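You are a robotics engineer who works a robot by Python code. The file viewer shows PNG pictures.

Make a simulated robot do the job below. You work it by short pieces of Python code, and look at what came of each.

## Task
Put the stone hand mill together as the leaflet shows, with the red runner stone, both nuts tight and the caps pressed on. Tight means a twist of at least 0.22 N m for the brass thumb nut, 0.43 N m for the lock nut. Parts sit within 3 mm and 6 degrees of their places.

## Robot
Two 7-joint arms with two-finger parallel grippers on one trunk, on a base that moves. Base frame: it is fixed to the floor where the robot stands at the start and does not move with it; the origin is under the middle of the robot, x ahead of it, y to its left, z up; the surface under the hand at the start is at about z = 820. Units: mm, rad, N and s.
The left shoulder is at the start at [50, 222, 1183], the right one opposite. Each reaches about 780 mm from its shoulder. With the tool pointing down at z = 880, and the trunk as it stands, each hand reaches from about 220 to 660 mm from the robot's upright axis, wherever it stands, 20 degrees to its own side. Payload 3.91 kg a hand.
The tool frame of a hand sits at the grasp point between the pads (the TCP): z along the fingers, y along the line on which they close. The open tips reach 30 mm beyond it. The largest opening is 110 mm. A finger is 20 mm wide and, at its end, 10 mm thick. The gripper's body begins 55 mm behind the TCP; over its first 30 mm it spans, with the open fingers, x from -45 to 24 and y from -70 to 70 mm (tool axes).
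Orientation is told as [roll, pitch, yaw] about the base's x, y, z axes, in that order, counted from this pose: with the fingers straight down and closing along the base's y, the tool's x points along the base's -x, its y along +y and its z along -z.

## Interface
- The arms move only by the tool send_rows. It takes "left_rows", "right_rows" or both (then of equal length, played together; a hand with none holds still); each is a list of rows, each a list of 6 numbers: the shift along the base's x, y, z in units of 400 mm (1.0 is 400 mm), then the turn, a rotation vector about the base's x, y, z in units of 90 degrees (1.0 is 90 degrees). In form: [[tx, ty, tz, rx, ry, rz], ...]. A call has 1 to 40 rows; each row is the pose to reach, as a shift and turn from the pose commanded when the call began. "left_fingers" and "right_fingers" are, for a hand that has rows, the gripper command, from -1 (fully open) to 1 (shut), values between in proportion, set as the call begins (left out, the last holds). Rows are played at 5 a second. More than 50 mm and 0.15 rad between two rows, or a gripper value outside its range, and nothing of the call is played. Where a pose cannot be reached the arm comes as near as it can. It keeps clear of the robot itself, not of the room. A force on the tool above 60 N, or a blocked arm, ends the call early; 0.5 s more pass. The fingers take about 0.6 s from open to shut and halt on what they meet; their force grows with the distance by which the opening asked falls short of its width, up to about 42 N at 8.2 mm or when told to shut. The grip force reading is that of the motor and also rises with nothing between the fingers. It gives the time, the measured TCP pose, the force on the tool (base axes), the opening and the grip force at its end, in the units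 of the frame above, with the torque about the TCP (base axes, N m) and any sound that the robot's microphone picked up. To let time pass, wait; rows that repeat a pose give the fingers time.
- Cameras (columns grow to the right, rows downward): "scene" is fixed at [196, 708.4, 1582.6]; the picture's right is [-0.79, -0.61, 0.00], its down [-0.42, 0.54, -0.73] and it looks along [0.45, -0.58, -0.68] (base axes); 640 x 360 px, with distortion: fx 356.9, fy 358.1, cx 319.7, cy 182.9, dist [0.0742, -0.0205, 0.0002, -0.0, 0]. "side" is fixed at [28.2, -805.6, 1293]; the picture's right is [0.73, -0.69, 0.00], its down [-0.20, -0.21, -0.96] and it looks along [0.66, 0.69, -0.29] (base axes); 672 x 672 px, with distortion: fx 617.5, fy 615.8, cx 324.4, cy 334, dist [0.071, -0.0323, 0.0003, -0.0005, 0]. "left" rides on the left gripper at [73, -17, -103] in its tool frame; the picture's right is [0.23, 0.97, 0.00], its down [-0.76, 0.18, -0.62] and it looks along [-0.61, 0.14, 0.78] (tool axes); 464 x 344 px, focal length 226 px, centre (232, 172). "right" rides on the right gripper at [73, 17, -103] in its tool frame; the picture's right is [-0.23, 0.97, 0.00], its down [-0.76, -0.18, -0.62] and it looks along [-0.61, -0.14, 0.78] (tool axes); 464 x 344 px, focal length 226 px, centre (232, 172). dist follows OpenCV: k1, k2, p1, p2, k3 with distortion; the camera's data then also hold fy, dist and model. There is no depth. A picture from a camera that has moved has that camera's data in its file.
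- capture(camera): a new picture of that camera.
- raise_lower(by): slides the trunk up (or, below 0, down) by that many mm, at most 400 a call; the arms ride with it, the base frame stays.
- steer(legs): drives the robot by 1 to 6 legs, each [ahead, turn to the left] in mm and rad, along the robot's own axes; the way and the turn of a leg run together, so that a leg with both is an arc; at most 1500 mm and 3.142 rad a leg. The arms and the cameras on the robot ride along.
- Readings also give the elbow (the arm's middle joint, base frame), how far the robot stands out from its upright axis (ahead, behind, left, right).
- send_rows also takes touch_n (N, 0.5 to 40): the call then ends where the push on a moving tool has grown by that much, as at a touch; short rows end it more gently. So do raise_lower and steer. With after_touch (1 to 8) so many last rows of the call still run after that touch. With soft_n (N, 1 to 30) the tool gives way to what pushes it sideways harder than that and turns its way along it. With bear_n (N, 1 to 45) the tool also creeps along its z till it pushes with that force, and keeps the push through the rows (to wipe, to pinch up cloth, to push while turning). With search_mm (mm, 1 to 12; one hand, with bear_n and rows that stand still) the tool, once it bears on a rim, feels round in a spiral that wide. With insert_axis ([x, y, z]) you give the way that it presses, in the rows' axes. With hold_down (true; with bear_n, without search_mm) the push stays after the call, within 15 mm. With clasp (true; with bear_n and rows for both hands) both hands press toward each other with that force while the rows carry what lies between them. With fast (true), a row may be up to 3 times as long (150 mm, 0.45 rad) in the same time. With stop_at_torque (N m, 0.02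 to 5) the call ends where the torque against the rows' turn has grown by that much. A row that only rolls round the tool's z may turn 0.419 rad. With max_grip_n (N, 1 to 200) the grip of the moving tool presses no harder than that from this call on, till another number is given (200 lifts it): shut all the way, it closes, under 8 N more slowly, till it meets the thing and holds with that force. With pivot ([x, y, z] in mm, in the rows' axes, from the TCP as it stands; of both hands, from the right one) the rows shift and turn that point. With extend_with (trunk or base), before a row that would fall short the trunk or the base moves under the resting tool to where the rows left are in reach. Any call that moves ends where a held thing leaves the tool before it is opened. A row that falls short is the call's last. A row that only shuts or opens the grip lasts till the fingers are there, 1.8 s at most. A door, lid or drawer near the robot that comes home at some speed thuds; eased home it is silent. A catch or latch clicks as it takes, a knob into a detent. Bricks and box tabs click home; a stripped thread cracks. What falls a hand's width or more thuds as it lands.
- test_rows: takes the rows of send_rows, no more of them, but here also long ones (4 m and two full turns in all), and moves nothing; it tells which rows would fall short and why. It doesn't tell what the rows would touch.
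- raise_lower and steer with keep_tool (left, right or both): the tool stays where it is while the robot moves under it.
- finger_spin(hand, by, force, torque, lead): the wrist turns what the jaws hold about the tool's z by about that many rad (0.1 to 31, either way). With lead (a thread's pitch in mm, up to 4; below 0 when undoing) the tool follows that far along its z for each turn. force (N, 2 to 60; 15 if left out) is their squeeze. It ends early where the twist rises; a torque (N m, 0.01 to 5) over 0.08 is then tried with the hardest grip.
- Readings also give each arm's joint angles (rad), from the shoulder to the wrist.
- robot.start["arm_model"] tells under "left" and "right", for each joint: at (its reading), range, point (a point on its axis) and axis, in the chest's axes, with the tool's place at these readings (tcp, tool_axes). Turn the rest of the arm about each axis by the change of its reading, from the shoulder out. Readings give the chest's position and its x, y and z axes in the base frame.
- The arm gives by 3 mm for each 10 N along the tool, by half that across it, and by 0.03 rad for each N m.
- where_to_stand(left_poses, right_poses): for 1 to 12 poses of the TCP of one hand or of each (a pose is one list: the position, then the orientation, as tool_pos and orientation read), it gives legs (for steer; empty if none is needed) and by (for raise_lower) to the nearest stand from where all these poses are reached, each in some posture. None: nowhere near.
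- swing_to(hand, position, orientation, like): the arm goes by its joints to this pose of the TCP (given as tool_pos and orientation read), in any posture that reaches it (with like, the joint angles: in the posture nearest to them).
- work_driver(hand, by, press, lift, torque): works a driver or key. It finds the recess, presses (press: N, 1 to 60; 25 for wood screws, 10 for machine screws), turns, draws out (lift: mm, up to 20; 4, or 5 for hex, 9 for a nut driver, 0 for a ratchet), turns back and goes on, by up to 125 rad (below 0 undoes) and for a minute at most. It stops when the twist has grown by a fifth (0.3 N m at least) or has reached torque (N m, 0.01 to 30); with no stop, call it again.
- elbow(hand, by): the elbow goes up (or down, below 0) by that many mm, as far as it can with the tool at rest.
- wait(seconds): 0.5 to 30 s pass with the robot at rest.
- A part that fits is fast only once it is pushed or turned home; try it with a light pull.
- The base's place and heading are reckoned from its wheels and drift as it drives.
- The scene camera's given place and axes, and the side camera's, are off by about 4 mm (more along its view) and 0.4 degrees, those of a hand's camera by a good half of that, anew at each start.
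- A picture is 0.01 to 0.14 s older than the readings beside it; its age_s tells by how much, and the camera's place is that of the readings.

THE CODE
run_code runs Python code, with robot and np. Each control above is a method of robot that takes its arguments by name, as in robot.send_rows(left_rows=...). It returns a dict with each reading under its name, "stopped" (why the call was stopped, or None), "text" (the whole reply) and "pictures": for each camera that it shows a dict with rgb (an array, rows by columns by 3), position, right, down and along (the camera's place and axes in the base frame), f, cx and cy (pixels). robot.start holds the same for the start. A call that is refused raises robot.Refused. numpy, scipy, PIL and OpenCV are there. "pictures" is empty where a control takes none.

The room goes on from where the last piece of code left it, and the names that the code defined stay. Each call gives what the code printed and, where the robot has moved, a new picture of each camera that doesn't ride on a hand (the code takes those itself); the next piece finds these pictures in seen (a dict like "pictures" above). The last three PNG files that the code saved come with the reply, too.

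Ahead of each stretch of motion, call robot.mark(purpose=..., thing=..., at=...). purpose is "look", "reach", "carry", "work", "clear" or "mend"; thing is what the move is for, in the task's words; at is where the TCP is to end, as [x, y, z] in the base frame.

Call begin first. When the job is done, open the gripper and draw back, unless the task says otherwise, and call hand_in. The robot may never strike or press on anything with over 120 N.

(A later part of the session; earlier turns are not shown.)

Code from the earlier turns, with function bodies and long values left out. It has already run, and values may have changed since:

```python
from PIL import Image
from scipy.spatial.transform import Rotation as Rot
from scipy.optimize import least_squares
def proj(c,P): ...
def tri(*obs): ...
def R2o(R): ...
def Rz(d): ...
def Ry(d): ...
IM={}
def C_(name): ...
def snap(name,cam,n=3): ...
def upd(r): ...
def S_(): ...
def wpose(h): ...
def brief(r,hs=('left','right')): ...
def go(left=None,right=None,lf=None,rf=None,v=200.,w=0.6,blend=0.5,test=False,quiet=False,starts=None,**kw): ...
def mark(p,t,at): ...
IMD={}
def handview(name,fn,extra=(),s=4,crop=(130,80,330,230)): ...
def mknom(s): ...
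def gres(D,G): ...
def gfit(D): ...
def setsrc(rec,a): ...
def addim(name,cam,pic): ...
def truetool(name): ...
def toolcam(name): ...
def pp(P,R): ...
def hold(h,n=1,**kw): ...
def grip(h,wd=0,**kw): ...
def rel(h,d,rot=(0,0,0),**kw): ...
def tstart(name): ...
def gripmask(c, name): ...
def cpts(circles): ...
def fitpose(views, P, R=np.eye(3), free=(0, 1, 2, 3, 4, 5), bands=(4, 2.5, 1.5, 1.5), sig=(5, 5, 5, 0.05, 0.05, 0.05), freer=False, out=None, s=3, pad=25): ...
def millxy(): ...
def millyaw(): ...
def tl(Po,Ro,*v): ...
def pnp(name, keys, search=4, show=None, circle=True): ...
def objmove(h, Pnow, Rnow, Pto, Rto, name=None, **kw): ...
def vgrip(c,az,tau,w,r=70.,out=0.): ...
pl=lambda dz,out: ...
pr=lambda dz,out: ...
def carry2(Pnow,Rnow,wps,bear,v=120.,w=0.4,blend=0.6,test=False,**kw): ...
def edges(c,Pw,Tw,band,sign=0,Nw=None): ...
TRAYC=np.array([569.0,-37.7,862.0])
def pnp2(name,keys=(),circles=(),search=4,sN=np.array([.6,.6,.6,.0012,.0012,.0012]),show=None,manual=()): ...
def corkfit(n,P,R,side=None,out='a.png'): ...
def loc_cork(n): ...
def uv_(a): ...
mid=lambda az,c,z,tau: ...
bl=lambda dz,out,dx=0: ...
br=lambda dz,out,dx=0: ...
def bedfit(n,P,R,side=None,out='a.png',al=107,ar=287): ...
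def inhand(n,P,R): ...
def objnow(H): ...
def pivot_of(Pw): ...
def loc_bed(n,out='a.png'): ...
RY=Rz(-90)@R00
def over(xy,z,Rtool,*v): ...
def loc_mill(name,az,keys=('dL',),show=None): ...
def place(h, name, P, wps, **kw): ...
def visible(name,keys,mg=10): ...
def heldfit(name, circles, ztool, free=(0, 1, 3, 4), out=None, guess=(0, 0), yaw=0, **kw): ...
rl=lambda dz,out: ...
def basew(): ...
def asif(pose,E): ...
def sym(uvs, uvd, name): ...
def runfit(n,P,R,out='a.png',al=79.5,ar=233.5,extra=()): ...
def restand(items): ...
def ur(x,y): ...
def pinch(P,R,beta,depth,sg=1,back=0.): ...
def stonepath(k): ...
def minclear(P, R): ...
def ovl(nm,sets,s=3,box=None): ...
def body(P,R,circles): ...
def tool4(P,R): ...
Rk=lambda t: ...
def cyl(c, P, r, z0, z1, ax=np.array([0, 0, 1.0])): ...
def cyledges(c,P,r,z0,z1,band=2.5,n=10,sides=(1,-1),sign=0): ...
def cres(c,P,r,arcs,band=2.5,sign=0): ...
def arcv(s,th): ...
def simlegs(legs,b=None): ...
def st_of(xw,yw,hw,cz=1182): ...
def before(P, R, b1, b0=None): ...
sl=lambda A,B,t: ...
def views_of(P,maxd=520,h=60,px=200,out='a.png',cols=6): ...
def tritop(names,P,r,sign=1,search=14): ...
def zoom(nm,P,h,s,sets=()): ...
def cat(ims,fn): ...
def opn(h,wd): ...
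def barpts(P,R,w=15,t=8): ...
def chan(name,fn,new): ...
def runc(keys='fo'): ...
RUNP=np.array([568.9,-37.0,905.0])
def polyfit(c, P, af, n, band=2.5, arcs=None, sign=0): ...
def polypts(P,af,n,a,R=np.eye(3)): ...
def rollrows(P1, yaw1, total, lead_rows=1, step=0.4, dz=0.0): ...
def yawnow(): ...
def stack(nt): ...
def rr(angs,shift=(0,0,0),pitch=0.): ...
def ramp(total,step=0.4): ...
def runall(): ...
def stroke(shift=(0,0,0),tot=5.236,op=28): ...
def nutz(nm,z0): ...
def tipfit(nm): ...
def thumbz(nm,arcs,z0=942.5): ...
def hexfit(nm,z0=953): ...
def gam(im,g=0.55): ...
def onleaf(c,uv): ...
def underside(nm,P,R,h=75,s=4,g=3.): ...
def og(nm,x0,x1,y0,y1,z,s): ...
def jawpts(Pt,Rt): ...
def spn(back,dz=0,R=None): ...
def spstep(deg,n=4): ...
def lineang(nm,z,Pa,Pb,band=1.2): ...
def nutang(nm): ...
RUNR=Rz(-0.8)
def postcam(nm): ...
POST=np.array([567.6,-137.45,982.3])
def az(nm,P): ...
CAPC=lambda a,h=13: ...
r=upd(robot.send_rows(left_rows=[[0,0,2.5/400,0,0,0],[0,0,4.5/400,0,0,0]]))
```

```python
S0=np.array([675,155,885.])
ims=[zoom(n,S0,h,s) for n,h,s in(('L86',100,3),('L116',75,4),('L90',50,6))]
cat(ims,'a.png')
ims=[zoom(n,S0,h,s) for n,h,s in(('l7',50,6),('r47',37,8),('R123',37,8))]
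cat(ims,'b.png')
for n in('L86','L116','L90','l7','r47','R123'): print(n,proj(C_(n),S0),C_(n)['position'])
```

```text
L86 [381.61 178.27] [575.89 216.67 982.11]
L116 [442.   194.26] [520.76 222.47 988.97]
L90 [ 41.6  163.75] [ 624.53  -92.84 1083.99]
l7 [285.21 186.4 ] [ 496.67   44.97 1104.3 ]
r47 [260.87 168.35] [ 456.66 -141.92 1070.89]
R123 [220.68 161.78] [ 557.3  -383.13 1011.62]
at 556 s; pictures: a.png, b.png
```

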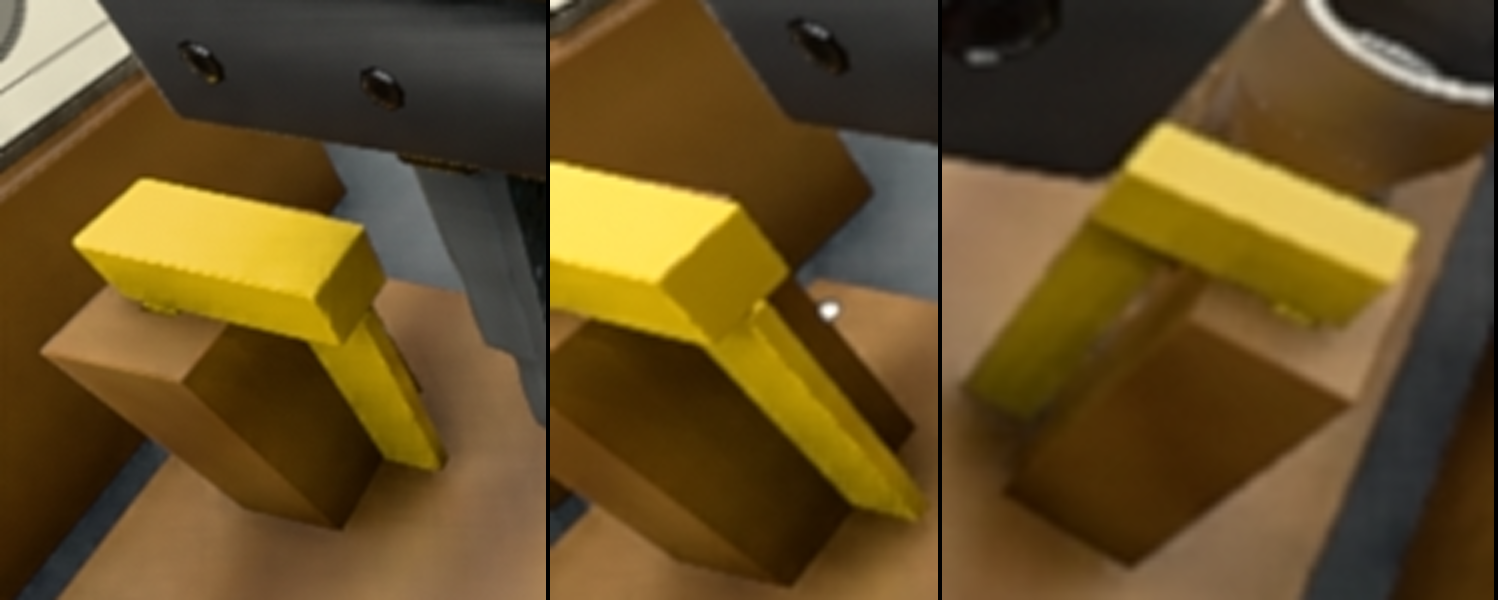

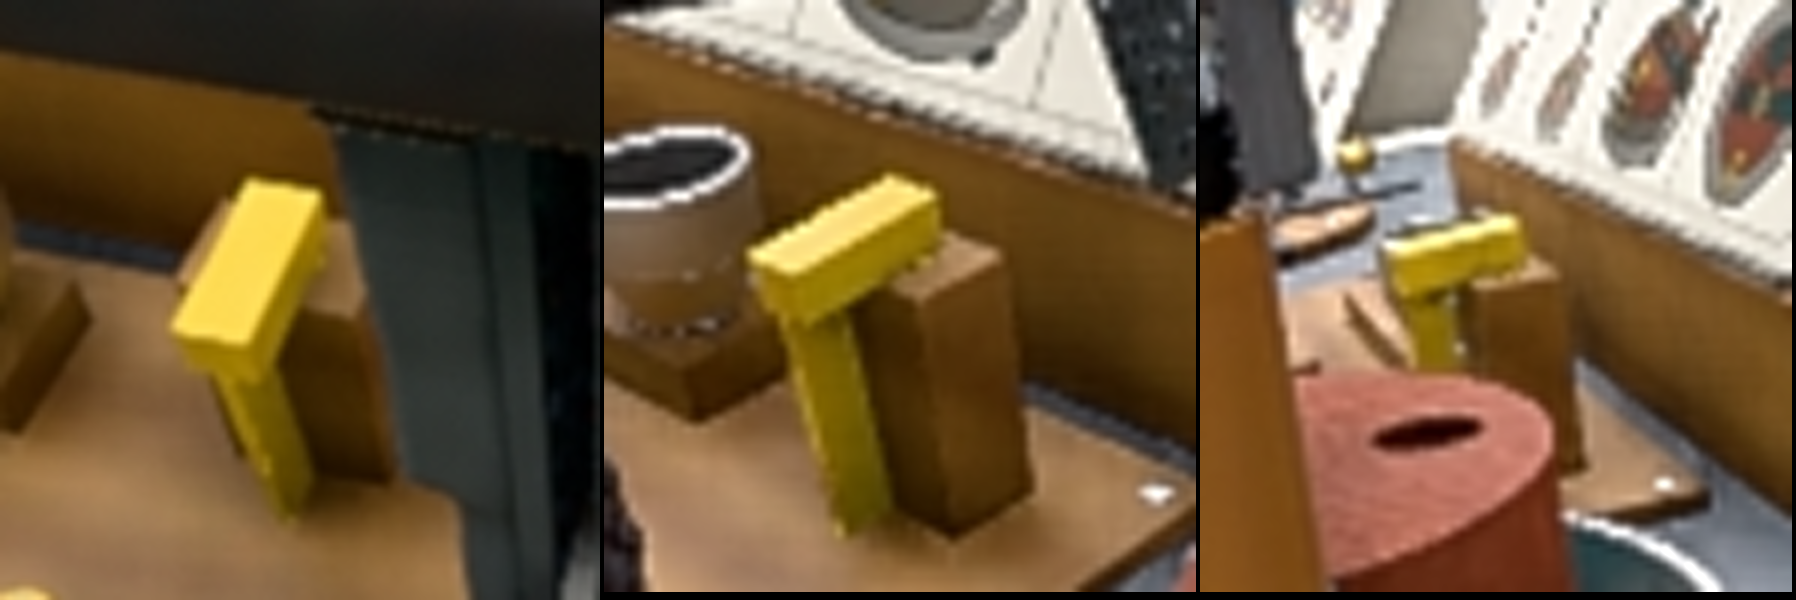

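```python
def zpx(nm,P,h,s,X,Y):
    c=C_(nm); u,v=proj(c,np.array(P,float)).round().astype(int); H,W=c['rgb'].shape[:2]
    x0,y0,x1,y1=(max(0,u-h),max(0,v-h),min(W,u+h),min(H,v+h))
    return np.array([x1-(X+.5)/s-.5,y1-(Y+.5)/s-.5])
Z={'L86':(100,3,0),'L116':(75,4,550),'L90':(50,6,942),'l7':(50,6,0),'r47':(37,8,604)}
def ob(nm,X,Y): h,s,o=Z[nm]; return (C_(nm),zpx(nm,S0,h,s,X-o,Y))
pts={'A(+x+y)':[('L86',75,242),('L90',1415,232),('l7',249,179),('r47',891,174)],
'B(+x-y)':[('L86',140,179),('L90',1386,282),('l7',321,189),('r47',937,194)],
'C(-x-y)':[('L86',362,224),('L116',737,203),('L90',1127,168),('l7',247,347),('r47',795,277)],
'D(-x+y)':[('L86',314,300),('L116',660,286),('L90',1164,124),('l7',171,327),('r47',748,255)],
'Cb':[('L86',385,280),('L116',790,272),('L90',1090,216),('l7',264,382),('r47',806,326)],
'Db':[('L86',335,345),('L116',709,346),('l7',191,366),('r47',764,305)],
'leg -x+y':[('L86',437,471),('L116',915,521)],
'leg +x+y':[('L86',383,459),('L116',848,505)],
'leg -x-y':[('L86',445,458),('L116',926,505),('L90',965,390),('r47',848,538)],
'leg +x-y':[('L90',1022,417),('r47',893,512)],
}
for k,l in pts.items(): print(k,tri(*[ob(*a) for a in l]))
```

```text
A(+x+y) (array([686.33, 164.92, 906.26]), [array([ 1.4, -0.8]), array([0.2, 1.1]), array([-0.8, -0.1]), array([-0.2, -0.2])])
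B(+x-y) (array([686.4 , 149.47, 906.06]), [array([-0.7, -0.8]), array([-0.8,  0.4]), array([-0.4, -0.5]), array([-0.1,  0.2])])
C(-x-y) (array([646.  , 149.19, 903.79]), [array([-1., -1.]), array([-1.4, -1.7]), array([0.8, 0.5]), array([-0.7,  0.9]), array([-0.2,  0.7])])
D(-x+y) (array([646.26, 165.24, 903.5 ]), [array([ 1.5, -0.3]), array([ 1.4, -0.7]), array([1.9, 0.8]), array([-0.6,  0. ]), array([-0.5,  0.2])])
Cb (array([646.84, 149.46, 890.78]), [array([-0.7,  0. ]), array([-0. , -0.9]), array([0.6, 0.3]), array([-0. ,  0.3]), array([-0.4,  0.3])])
Db (array([646.91, 165.09, 891.27]), [array([-1.3, -0.6]), array([-0.7, -0.5]), array([-0.1,  0.3]), array([-0.2,  0.4])])
leg -x+y (array([651.9 , 158.69, 829.88]), [array([ 0. , -0.1]), array([-0.,  0.])])
leg +x+y (array([664.03, 160.07, 833.6 ]), [array([ 0. , -0.1]), array([-0. ,  0.1])])
leg -x-y (array([651.38, 155.29, 830.16]), [array([ 0.1, -0.2]), array([-0.2, -0.4]), array([0.5, 0.6]), array([-0.6,  0.2])])
leg +x-y (array([664.06, 156.3 , 829.66]), [array([ 0.1, -0.3]), array([0.1, 0.1])])
at 556 s; pictures: none, as the robot has not moved
```

```python
def boxedges(lo,hi,cam,skip=()):
    # visible edges of a box (body frame), cam = camera place in body frame
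    lo=np.array(lo,float);hi=np.array(hi,float); out=[]
    for ax in range(3):
        a,b=[k for k in range(3) if k!=ax]
        for sa in(0,1):
            for sb in(0,1):
                va=(cam[a]>hi[a]) if sa else (cam[a]<lo[a]); vb=(cam[b]>hi[b]) if sb else (cam[b]<lo[b])
                key='xyz'[a]+'-+'[sa]+'xyz'[b]+'-+'[sb]
                if (va or vb) and not any(s in key for s in skip): out.append((ax,a,sa,b,sb,key))
    return out
def boxpts(lo,hi,E,step=1.0,mg=0.8,rng=None):
    lo=np.array(lo,float);hi=np.array(hi,float); P=[];T=[]
    for ax,a,sa,b,sb,key,n in E:
        p=np.zeros((n,3)); p[:,ax]=np.linspace(lo[ax]+mg,hi[ax]-mg,n); p[:,a]=(lo,hi)[sa][a]; p[:,b]=(lo,hi)[sb][b]; t=np.zeros((n,3)); t[:,ax]=1; P.append(p);T.append(t)
    return np.vstack(P),np.vstack(T)
def hidden(Pb,cam,boxes):
    h=np.zeros(len(Pb),bool); d=cam-Pb
    for lo,hi in boxes:
        lo=np.array(lo)+0.15;hi=np.array(hi)-0.15
        with np.errstate(divide='ignore',invalid='ignore'):
            t0=(lo-Pb)/d;t1=(hi-Pb)/d
        tn=np.minimum(t0,t1).max(1); tf=np.maximum(t0,t1).min(1); h|=(tf>np.maximum(tn,0))&(tn<1)
    return h
def swboxes(d):
    L,Wd,H,l0,l1,lt,ll,t0,t1,tw,tl=d
    return [([-L/2,-Wd/2,-H],[L/2,Wd/2,0]),([l0,-lt/2,-H-ll],[l1,lt/2,-H]),([t0,-tw/2,-H-tl],[t1,tw/2,-H])]
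def swfit(names,P0,R0,d0,sp=(2,2,2,.05,.05,.05),sd=None,so=0.,parts=(0,1),bands=(3,2,1.2,1.2),extra=None):
    sd=np.full(len(d0),1e-4) if sd is None else np.maximum(np.array(sd,float),1e-4); nI=len(names)
    sig=np.r_[sp,sd,np.full(3*nI,max(so,1e-4))]; x=np.zeros(len(sig)); cs=[C_(n) for n in names]; ms=[gripmask(c,n) if 'open' in IM[n] else None for c,n in zip(cs,names)]
    def un(x): return P0+x[:3],Rot.from_rotvec(x[3:6]).as_matrix()@R0,np.array(d0)+x[6:6+len(d0)],x[6+len(d0):].reshape(-1,3)
    for band in bands:
        P,R,d,o=un(x); B=swboxes(d); D=[]
        for i,c in enumerate(cs):
            cam=R.T@(c['position']-P-o[i])
            for k in parts:
                E=[e+(max(3,int((B[k][1][e[0]]-B[k][0][e[0]])/1.2)),) for e in boxedges(*B[k],cam,skip=('z+',) if k else ())]
                p,t=boxpts(*B[k],E); Pw=P+o[i]+p@R.T; Tw=t@R.T
                eu,en,ok=edges(c,Pw,Tw,band,0,Nw=np.cross(Tw,Pw-c['position'])/100); ok&=~hidden(p,cam,B)
                if ms[i] is not None:
                    H,W=ms[i].shape; q=np.clip(proj(c,Pw).round().astype(int),0,[W-1,H-1]); ok&=ms[i][q[:,1],q[:,0]]==0
                if extra: ok&=extra(Pw,k,names[i])
                D.append((i,k,E,eu,en,ok))
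        def f(x):
            P,R,d,o=un(x); B=swboxes(d); r=[]
            for i,k,E,eu,en,ok in D:
                p,t=boxpts(*B[k],E); r.append((((proj(cs[i],P+o[i]+p@R.T)-eu)*en).sum(1))[ok]/0.4)
            return np.concatenate(r+[x/sig])
        s=least_squares(f,x,x_scale=sig,loss='soft_l1'); x=s.x
    P,R,d,o=un(x); print('P',P.round(2),'rot',np.degrees(Rot.from_matrix(R).as_rotvec()).round(2),'dims',d.round(2),'med px %.2f n %d'%(np.median(np.abs(s.fun[:-len(x)]))*0.4,len(s.fun)-len(x)))
    if so: print(o.round(2))
    B=swboxes(d); sets={}
    for i,k,E,eu,en,ok in D: sets.setdefault(names[i],[]).append((P+o[i]+boxpts(*B[k],E)[0]@R.T)[ok])
    return P,R,d,sets
SWD=np.array([40,16,12,-18.5,-6.5,4,62,11,17,16,12.])
SWP,SWR,SWD,sets=swfit(['L86','L87','L116','L90','l7','r47','L82','L84'],np.array([666.2,157.2,904.9]),Ry(-3.5),SWD,sd=[1,1,1,1,1,1,2,0,0,0,0],so=0.8)
cat([zoom(n,S0,h,s,sets[n]) for n,h,s in(('L86',100,3),('L116',75,4),('L90',50,6))],'a.png')
```

```text
P [665.21 157.58 905.27] rot [-0.09 -3.58  0.26] dims [ 40.67  16.02  12.95 -20.52  -5.61   3.75  60.36  11.    17.    16.    12.  ] med px 0.16 n 2159
[[ 0.89 -0.53  0.08]
 [ 0.41  0.08  0.75]
 [-0.74  0.26  1.68]
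 [ 1.62  0.29 -1.07]
 [-0.14 -0.12  0.33]
 [-0.49 -0.85 -0.08]
 [-0.19  0.55 -0.49]
 [-0.72  0.16 -0.55]]
at 556 s; pictures: a.png
```

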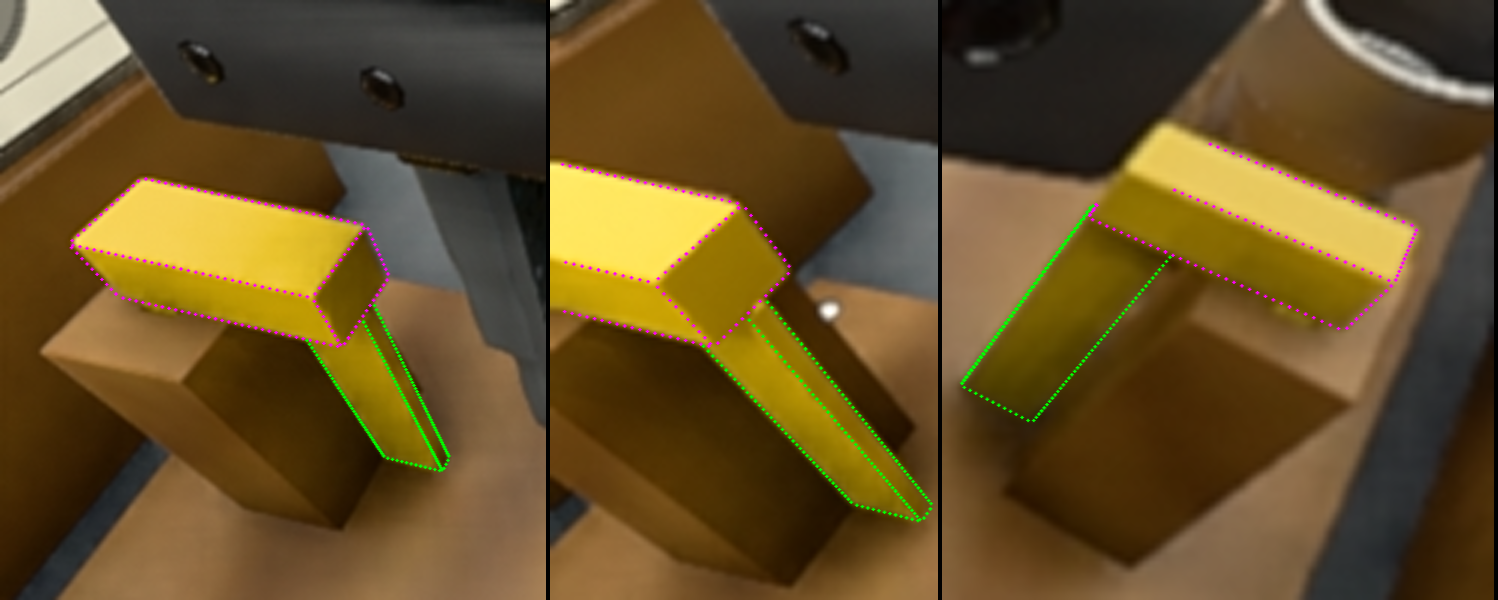

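```python
RS=Ry(-3.58)@RY
HOV=SWP+SWR@np.array([0,0,42.])
path=[(np.array([567,-138.6,1030.]),RY,120),(np.array([650,120,1005.]),RS),(HOV+SWR@np.array([0,0,22.]),RS),(HOV,RS,120)]
t=go(left=path,test=True)
if 'short' not in t['text'] or 'no row' in t['text'].lower():
    mark('clear','black cap',[567,-138.6,1030])
    opn('left',56)
    mark('reach','yellow sweeper',HOV)
    r=go(left=path,v=220)
    snap('L124','left'); snap('R124','right'); IMD['R124']=IMD['R57'].copy()
    P,R,d,sets=swfit(['L124'],SWP,SWR,SWD)
    cat([ovl('L124',sets['L124'],2),zoom('R124',POST,40,6)],'a.png')
```

```text
13 rows: every row is in reach
open 55.7 [-0.2, -0.3, 0.4] None
left: W[661.68 158.19 947.1 ] rpy[  3.5    0.11 -90.25] F[-0.1, 0.3, 0.2] T[0.02, -0.01, 0.02] open 55.7 gf 0.0 q[ 1.4   0.95 -1.49  1.91  1.41 -1.52 -0.62] el[ 466.  390. 1147.]
  | left joints allow a turn about the tool's z of: [2.269, -3.665]
  | stops so far: 1
t 559.5 base [239.4, -69.9, 0.023] chest [237.3, -70.7, 1176.7]
P [666.51 155.5  903.55] rot [ 0.3  -3.39  0.4 ] dims [ 40.67  16.02  12.95 -20.52  -5.61   3.75  60.36  11.    17.    16.    12.  ] med px 0.11 n 246
at 559 s; pictures: scene, side, a.png
```

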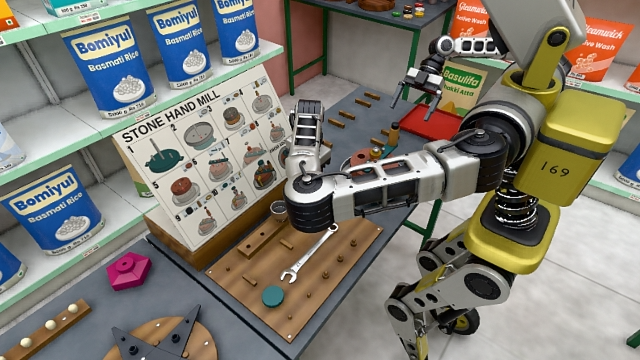

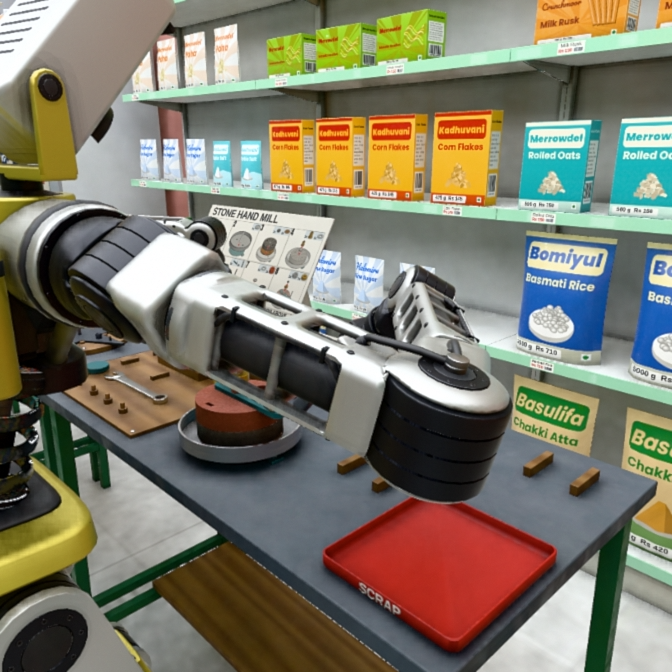

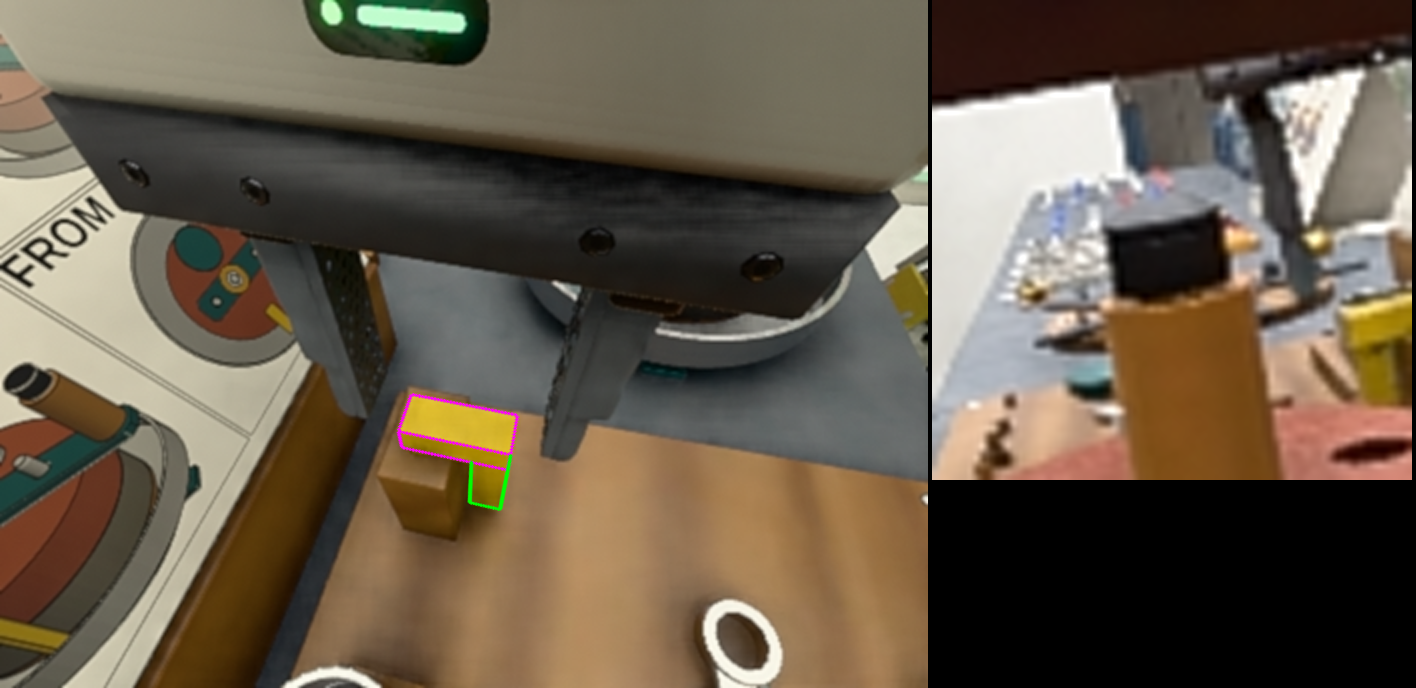

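```python
P,R,d,sets=swfit(['L124'],SWP,SWR,SWD,sp=(3,3,0.1,.01,.01,.02))
Pt,Rt=truetool('L124'); print(Pt,Rt.T@(P-Pt))
RG=Rz(0.3)@Ry(-3.5)@RY
G=P+SWR@np.array([0,0,21.])
mark('reach','yellow sweeper',G)
r=go(left=[(G,RG)],v=70,starts=tstart('L124'))
snap('L125','left')
P2,R2,d,sets=swfit(['L125'],P,SWR,SWD,sp=(3,3,0.3,.01,.01,.02))
Pt,Rt=truetool('L125'); print(Pt,Rt.T@(P2-Pt))
im=handview('L125',None,[(np.vstack(sets['L125']),(0,255,0))]); Image.fromarray(im).save('a.png')
```

```text
P [666.36 156.02 904.58] rot [ 0.15 -3.45  0.4 ] dims [ 40.67  16.02  12.95 -20.52  -5.61   3.75  60.36  11.    17.    16.    12.  ] med px 0.12 n 246
[663.18 158.17 946.54] [-2.24  0.68 42.07]
left: W[663.32 155.07 925.4 ] rpy[  3.32   0.11 -89.68] F[-0.7, 0.2, -0.8] T[-0.02, -0.01, 0.0] open 55.7 gf 0.0 q[ 1.36  0.93 -1.52  1.89  1.36 -1.46 -0.61] el[ 466.  384. 1141.]
  | left joints allow a turn about the tool's z of: [2.269, -3.665]
  | stops so far: 1
t 560.9 base [239.4, -69.9, 0.023] chest [237.3, -68.8, 1179.7]
P [665.86 155.78 904.07] rot [ 0.22 -3.33  0.52] dims [ 40.67  16.02  12.95 -20.52  -5.61   3.75  60.36  11.    17.    16.    12.  ] med px 0.15 n 247
[664.49 155.25 925.13] [ 0.49  0.13 21.11]
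at 561 s; pictures: scene, side, a.png
```

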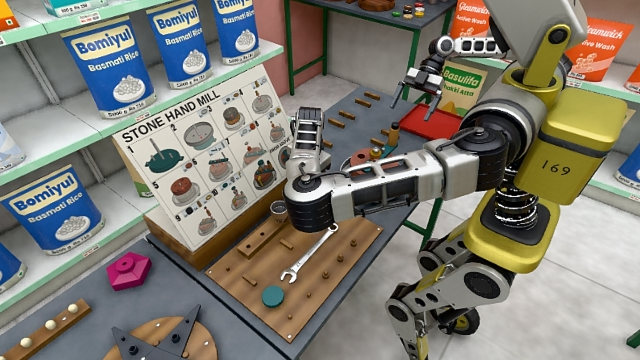

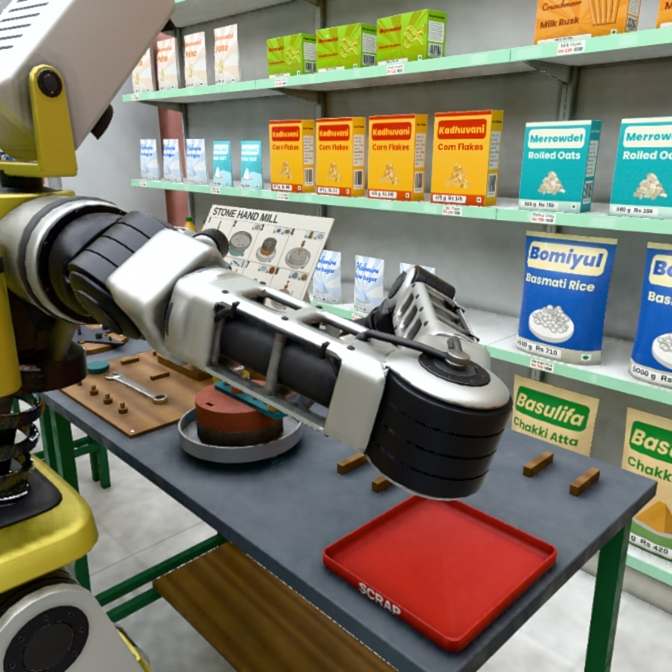

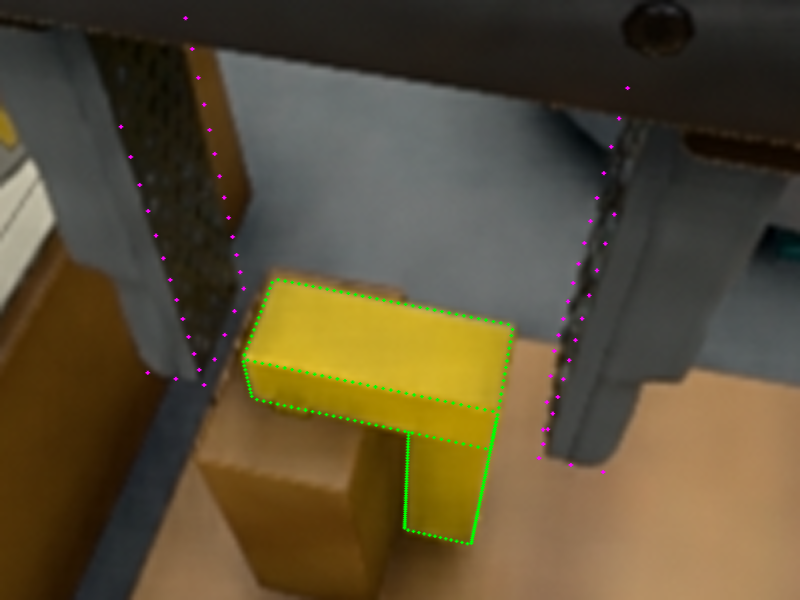

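```python
r=grip('left',0,max_grip_n=25)
P,R=wpose('left')
mark('carry','yellow sweeper',[500,-36,939])
r=go(left=[(P+SWR@np.array([0,0,8.]),R,25),(P+SWR@np.array([0,0,28.]),R,60)],touch_n=8)
snap('L126','left')
Pt,Rt=truetool('L126')
P2,R2,d,sets=swfit(['L126'],Pt+Rt@np.array([.5,0,21.1]),SWR,SWD,sp=(3,3,0.3,.02,.02,.02))
print(Rt.T@(P2-Pt))
cat([handview('L126',None,[(np.vstack(sets['L126']),(0,255,0))]),handview('L126',None,s=8,crop=(185,70,285,145))],'a.png')
```

```text
left: W[663.13 155.17 925.7 ] rpy[  3.27   0.17 -89.91] F[-1.5, -1.0, -0.3] T[-0.02, 0.09, -0.01] open 40.0 gf 23.4 q[ 1.36  0.93 -1.52  1.88  1.37 -1.46 -0.61] el[ 466.  384. 1141.]
  | left_mean force: [-0.31, -0.54, -0.06]
  | right_mean force: [-0.14, 0.24, -0.21]
  | left joints allow a turn about the tool's z of: [2.269, -3.665]
  | stops so far: 1
t 561.8 base [239.4, -69.9, 0.023] chest [237.0, -68.9, 1179.7]
left: W[662.45 156.58 953.3 ] rpy[  3.38   0.17 -89.62] F[0.0, -0.1, 0.1] T[0.01, 0.02, 0.02] open 40.0 gf 23.9 q[ 1.4   0.94 -1.49  1.91  1.41 -1.52 -0.6 ] el[ 465.  387. 1149.]
  | left joints allow a turn about the tool's z of: [2.269, -3.665]
  | stops so far: 1
t 563.6 base [239.4, -69.9, 0.023] chest [237.2, -68.8, 1179.7]
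P [664.15 157.17 931.6 ] rot [-0.12 -3.33  0.19] dims [ 40.67  16.02  12.95 -20.52  -5.61   3.75  60.36  11.    17.    16.    12.  ] med px 0.15 n 183
[ 0.73  0.28 21.52]
at 564 s; pictures: scene, side, a.png
```

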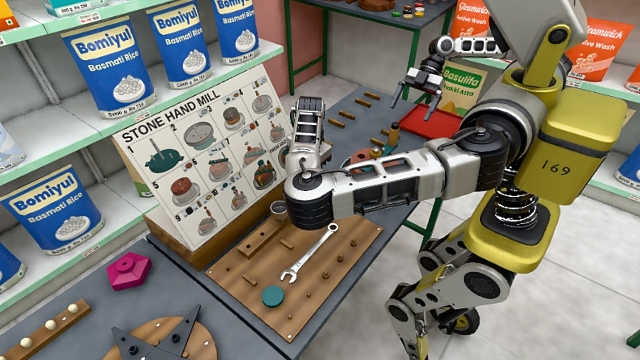

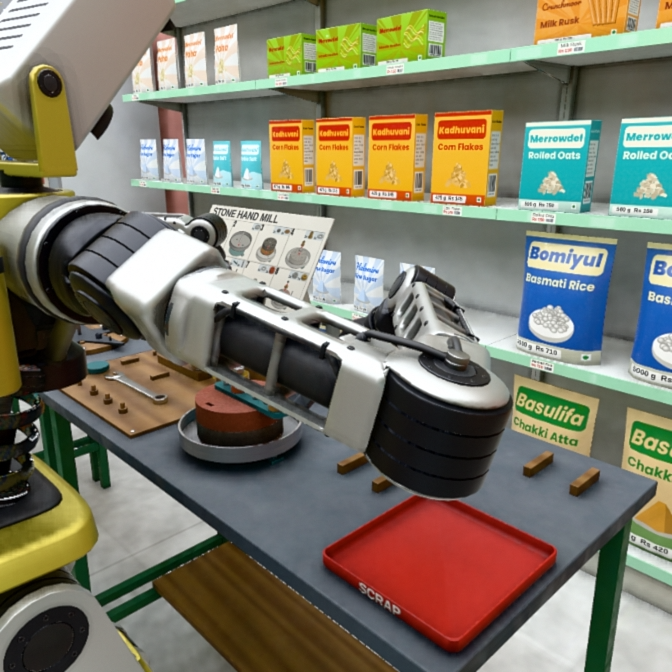

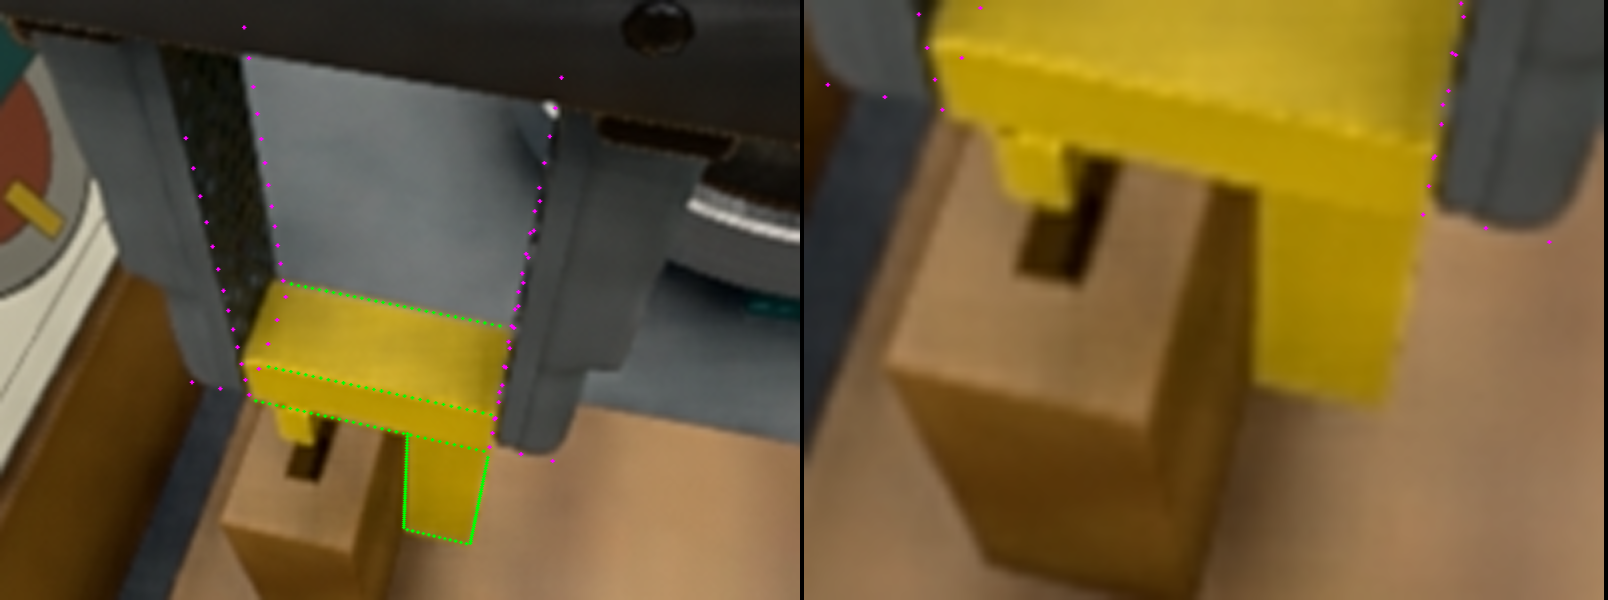

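```python
d0=SWD.copy(); d0[7:]=[10.5,16.5,16.4,12]
P3,R3,d3,sets=swfit(['L126'],P2,R2,d0,sp=(.5,.5,.1,.005,.005,.005),sd=[0,0,0,0,0,0,0,2,2,0,4],parts=(0,1,2),bands=(2,1.5,1.2,1.2))
HPs=Rt.T@(P3-Pt); HRs=Rt.T@R3; print(HPs,np.degrees(Rot.from_matrix(HRs.T@RY.T).as_rotvec()))
SLOT=RUNP+RUNR@np.array([-55,0,0]); print(SLOT)
L=views_of(SLOT,maxd=260,h=16,px=200,out='b.png',cols=8)
cat([handview('L126',None,[(np.vstack(sets['L126']),(0,0,255))],s=10,crop=(195,70,275,140))],'a.png')
```

```text
P [664.16 157.15 931.58] rot [-0.12 -3.33  0.18] dims [ 40.67  16.02  12.95 -20.52  -5.61   3.75  60.36  10.13  16.23  16.4   12.47] med px 0.14 n 213
[ 0.71  0.29 21.54] [ 0.27 -0.02  0.15]
[513.91 -36.23 905.  ]
r14 [ 436. -130. 1081.] 214 True
r27 [ 408.  -68. 1095.] 220 True
r28 [ 413.  -66. 1096.] 218 True
r29 [ 415.  -65. 1006.] 144 True
r30 [417. -64. 983.] 128 False
l35 [ 551.   37. 1098.] 210 True
l36 [ 549.   37. 1065.] 180 True
l37 [ 550.   38. 1011.] 134 False
l38 [ 550.   37. 1049.] 166 False
l41 [ 550.   38. 1108.] 219 True
l42 [ 550.   39. 1017.] 139 False
l47 [ 560.  120. 1073.] 234 True
r47 [ 457. -142. 1071.] 205 True
L48 [ 560.  119. 1073.] 234 False
R48 [ 457. -142. 1071.] 205 False
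L50 [ 456.   34. 1073.] 191 True
L51 [ 508.   12. 1037.] 140 True
L53 [482. 114. 966.] 165 False
L55 [486. 114. 891.] 154 True
L56 [443. 143. 888.] 193 True
L59 [ 549.   -8. 1077.] 178 True
L60 [ 549.   -7. 1047.] 150 True
L61 [ 549.   -8. 1047.] 149 True
L63 [ 552.   75. 1073.] 205 True
L64 [ 551.   76. 1048.] 185 True
L66 [ 553.    7. 1103.] 206 True
L67 [ 551.    6. 1067.] 172 True
L68 [ 552.    7. 1041.] 148 True
L70 [ 539.   35. 1099.] 208 True
L71 [ 538.   33. 1050.] 162 True
L74 [ 551.   36. 1098.] 209 True
L75 [ 550.   38. 1060.] 176 True
L78 [ 551.   37. 1100.] 212 True
L79 [ 551.   37. 1080.] 193 True
L80 [ 550.   38. 1075.] 189 True
L84 [ 497.  -66. 1070.] 168 True
L88 [ 550.   35. 1099.] 210 True
L89 [ 550.   38. 1085.] 198 True
L93 [ 538. -108. 1079.] 190 False
L94 [ 521.  -98. 1079.] 185 False
L95 [ 514.  -91. 1079.] 182 False
L96 [ 506.  -81. 1079.] 180 False
L97 [ 505.  -81. 1079.] 179 False
L101 [ 566.  -29. 1079.] 182 False
L102 [ 581.  -14. 1080.] 188 False
L103 [ 584.  -15. 1078.] 188 False
L104 [ 585.  -16. 1078.] 189 False
L105 [ 585.  -17. 1078.] 188 False
at 564 s; pictures: b.png, a.png
```

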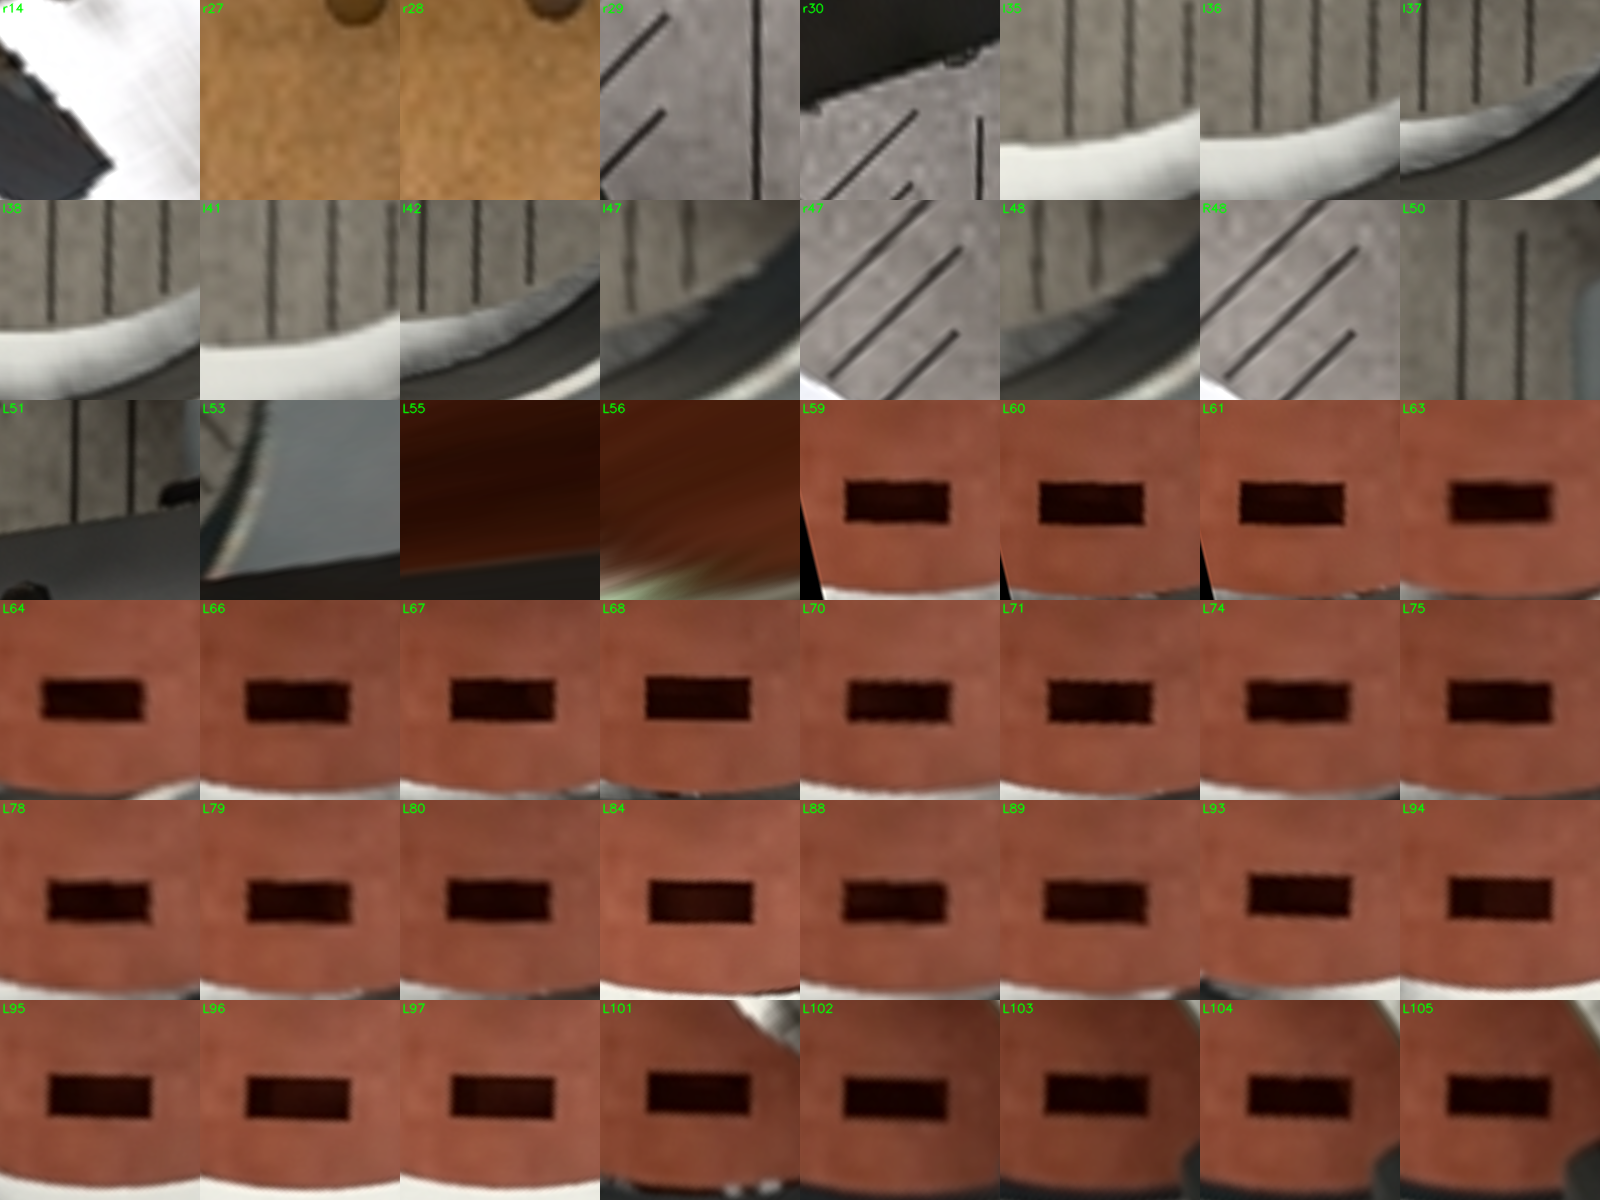

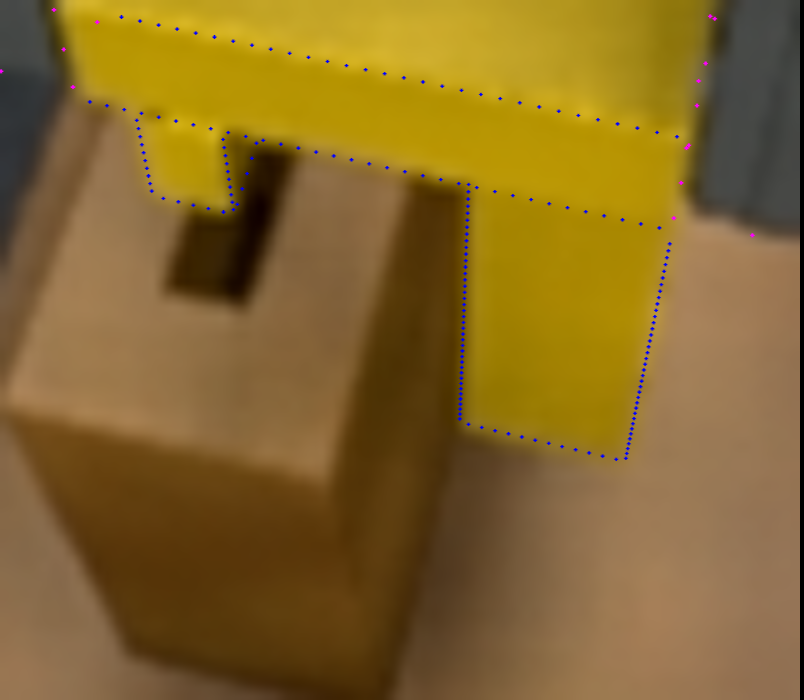

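```python
SWD=d3.copy(); TAB=np.array([13.18,0,-25.4])
Rtool=RUNR@HRs.T
def swtool(tabpos,Rt=None):
    Rt=Rtool if Rt is None else Rt
    return np.array(tabpos,float)-Rt@HRs@TAB-Rt@HPs
E=swtool(SLOT+[-0.7,0,6]); print(E)
path=[(np.array([640,150,978.]),Rt),(np.array([545,85,990.]),Rtool),(np.array([E[0]-3,5,988.]),Rtool),(E+[-1,0,20],Rtool,150),(E,Rtool,70)]
t=go(left=path,test=True,starts=tstart('L126'))
if 'every row is in reach' in t['text']:
    r=go(left=path,v=210,starts=tstart('L126'))
    snap('L127','left',5); snap('R127','right'); IMD['R127']=IMD['R57'].copy()
    cat([ovl('L127',[],2),zoom('R127',SLOT,50,6)],'a.png')
```

```text
[499.72 -36.86 957.94]
12 rows: every row is in reach
left: W[500.1  -37.26 958.4 ] rpy[  0.17   0.34 -90.82] F[1.2, -0.8, 0.6] T[0.04, 0.01, 0.01] open 40.0 gf 23.8 q[ 1.41  0.38 -1.56  2.25  1.42 -1.63  0.27] el[ 559.  253. 1134.]
  | left joints allow a turn about the tool's z of: [3.316, -2.793]
  | stops so far: 1
t 566.4 base [239.4, -69.9, 0.023] chest [237.6, -68.9, 1180.8]
at 566 s; pictures: scene, side, a.png
```

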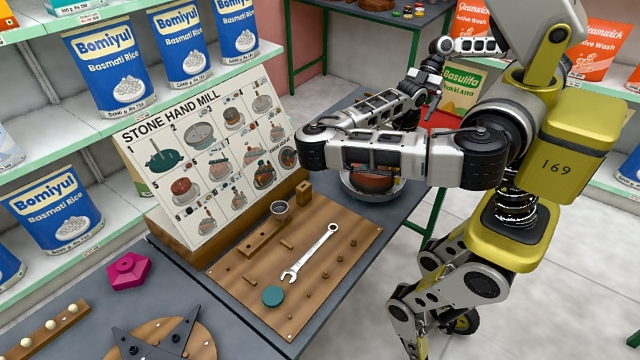

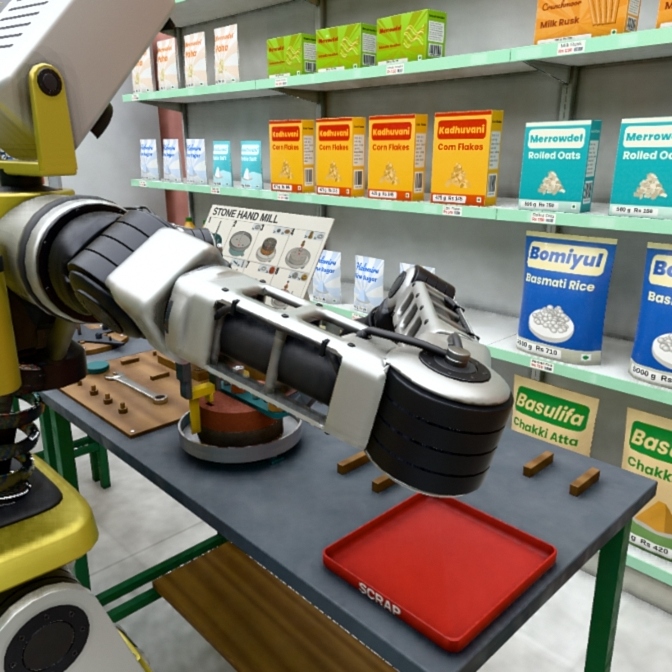

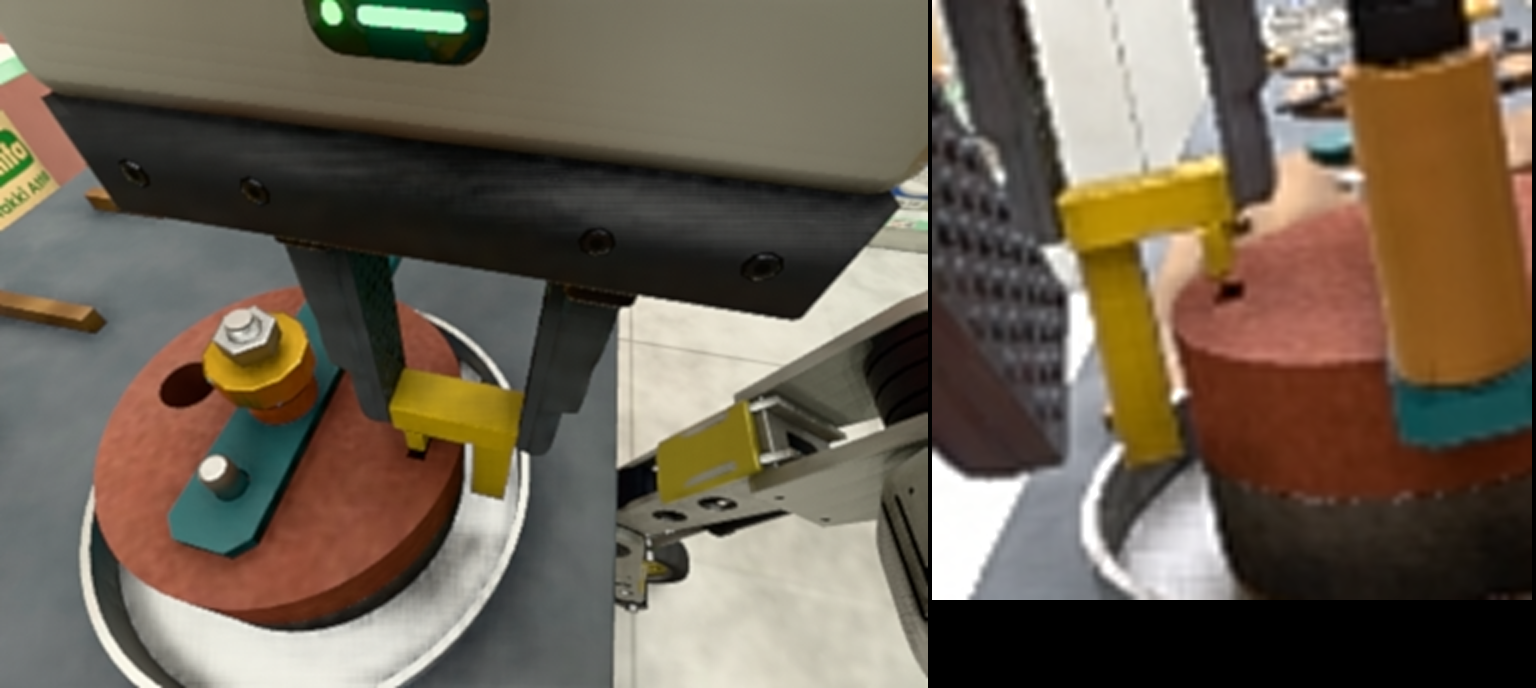

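```python
IMD.pop('L127',None)
def millc(): return [(RUNP+RUNR@np.array([46,0,0]),11.35,[(-30,170)],1),(RUNP,70.15,[(-40,150)],0),(TRAYC,100.2,[(35,215)],-1),(RUNP+RUNR@np.array([0,36,22.8]),4.1,None,-1)]
pnp2('L127',[],millc(),sN=np.array([1,1,1,.002,.002,.002]))
Pt,Rt=truetool('L127'); print(Pt,np.degrees(R2o(Rt)))
P4,R4,d,sets=swfit(['L127'],Pt+Rt@HPs,Rt@HRs,SWD,sp=(.5,.5,.05,.005,.005,.005),parts=(0,1,2),bands=(1.5,1.2,1.2))
print('tab',P4+R4@TAB,'slot',SLOT)
def rect(P,R,a,b,n=8): return P+np.array([(x,y,0) for x in(-a/2,a/2) for y in np.linspace(-b/2,b/2,2*n)]+[(x,y,0) for y in(-b/2,b/2) for x in np.linspace(-a/2,a/2,n)])@R.T
cat([ovl('L127',[cpts(millc())[0]],2),zoom('L127',SLOT,22,14,[np.vstack(sets['L127']),rect(SLOT,RUNR,6.6,16.6)])],'a.png')
Image.fromarray(zoom('L127',SLOT,16,24)).save('b.png')
```

```text
pnp L127 [-2.15 -0.29 -0.46] [-0.05 -0.21  0.1 ] res [] edge med 0.23 n 153
[498.98 -36.78 958.79] [  0.33   0.37 -90.6 ]
P [499.41 -36.   937.27] rot [ 0.25 -0.08 -0.6 ] dims [ 40.67  16.02  12.95 -20.52  -5.61   3.75  60.36  10.13  16.23  16.4   12.47] med px 0.14 n 211
tab [512.62 -36.03 911.89] slot [513.91 -36.23 905.  ]
at 566 s; pictures: a.png, b.png
```

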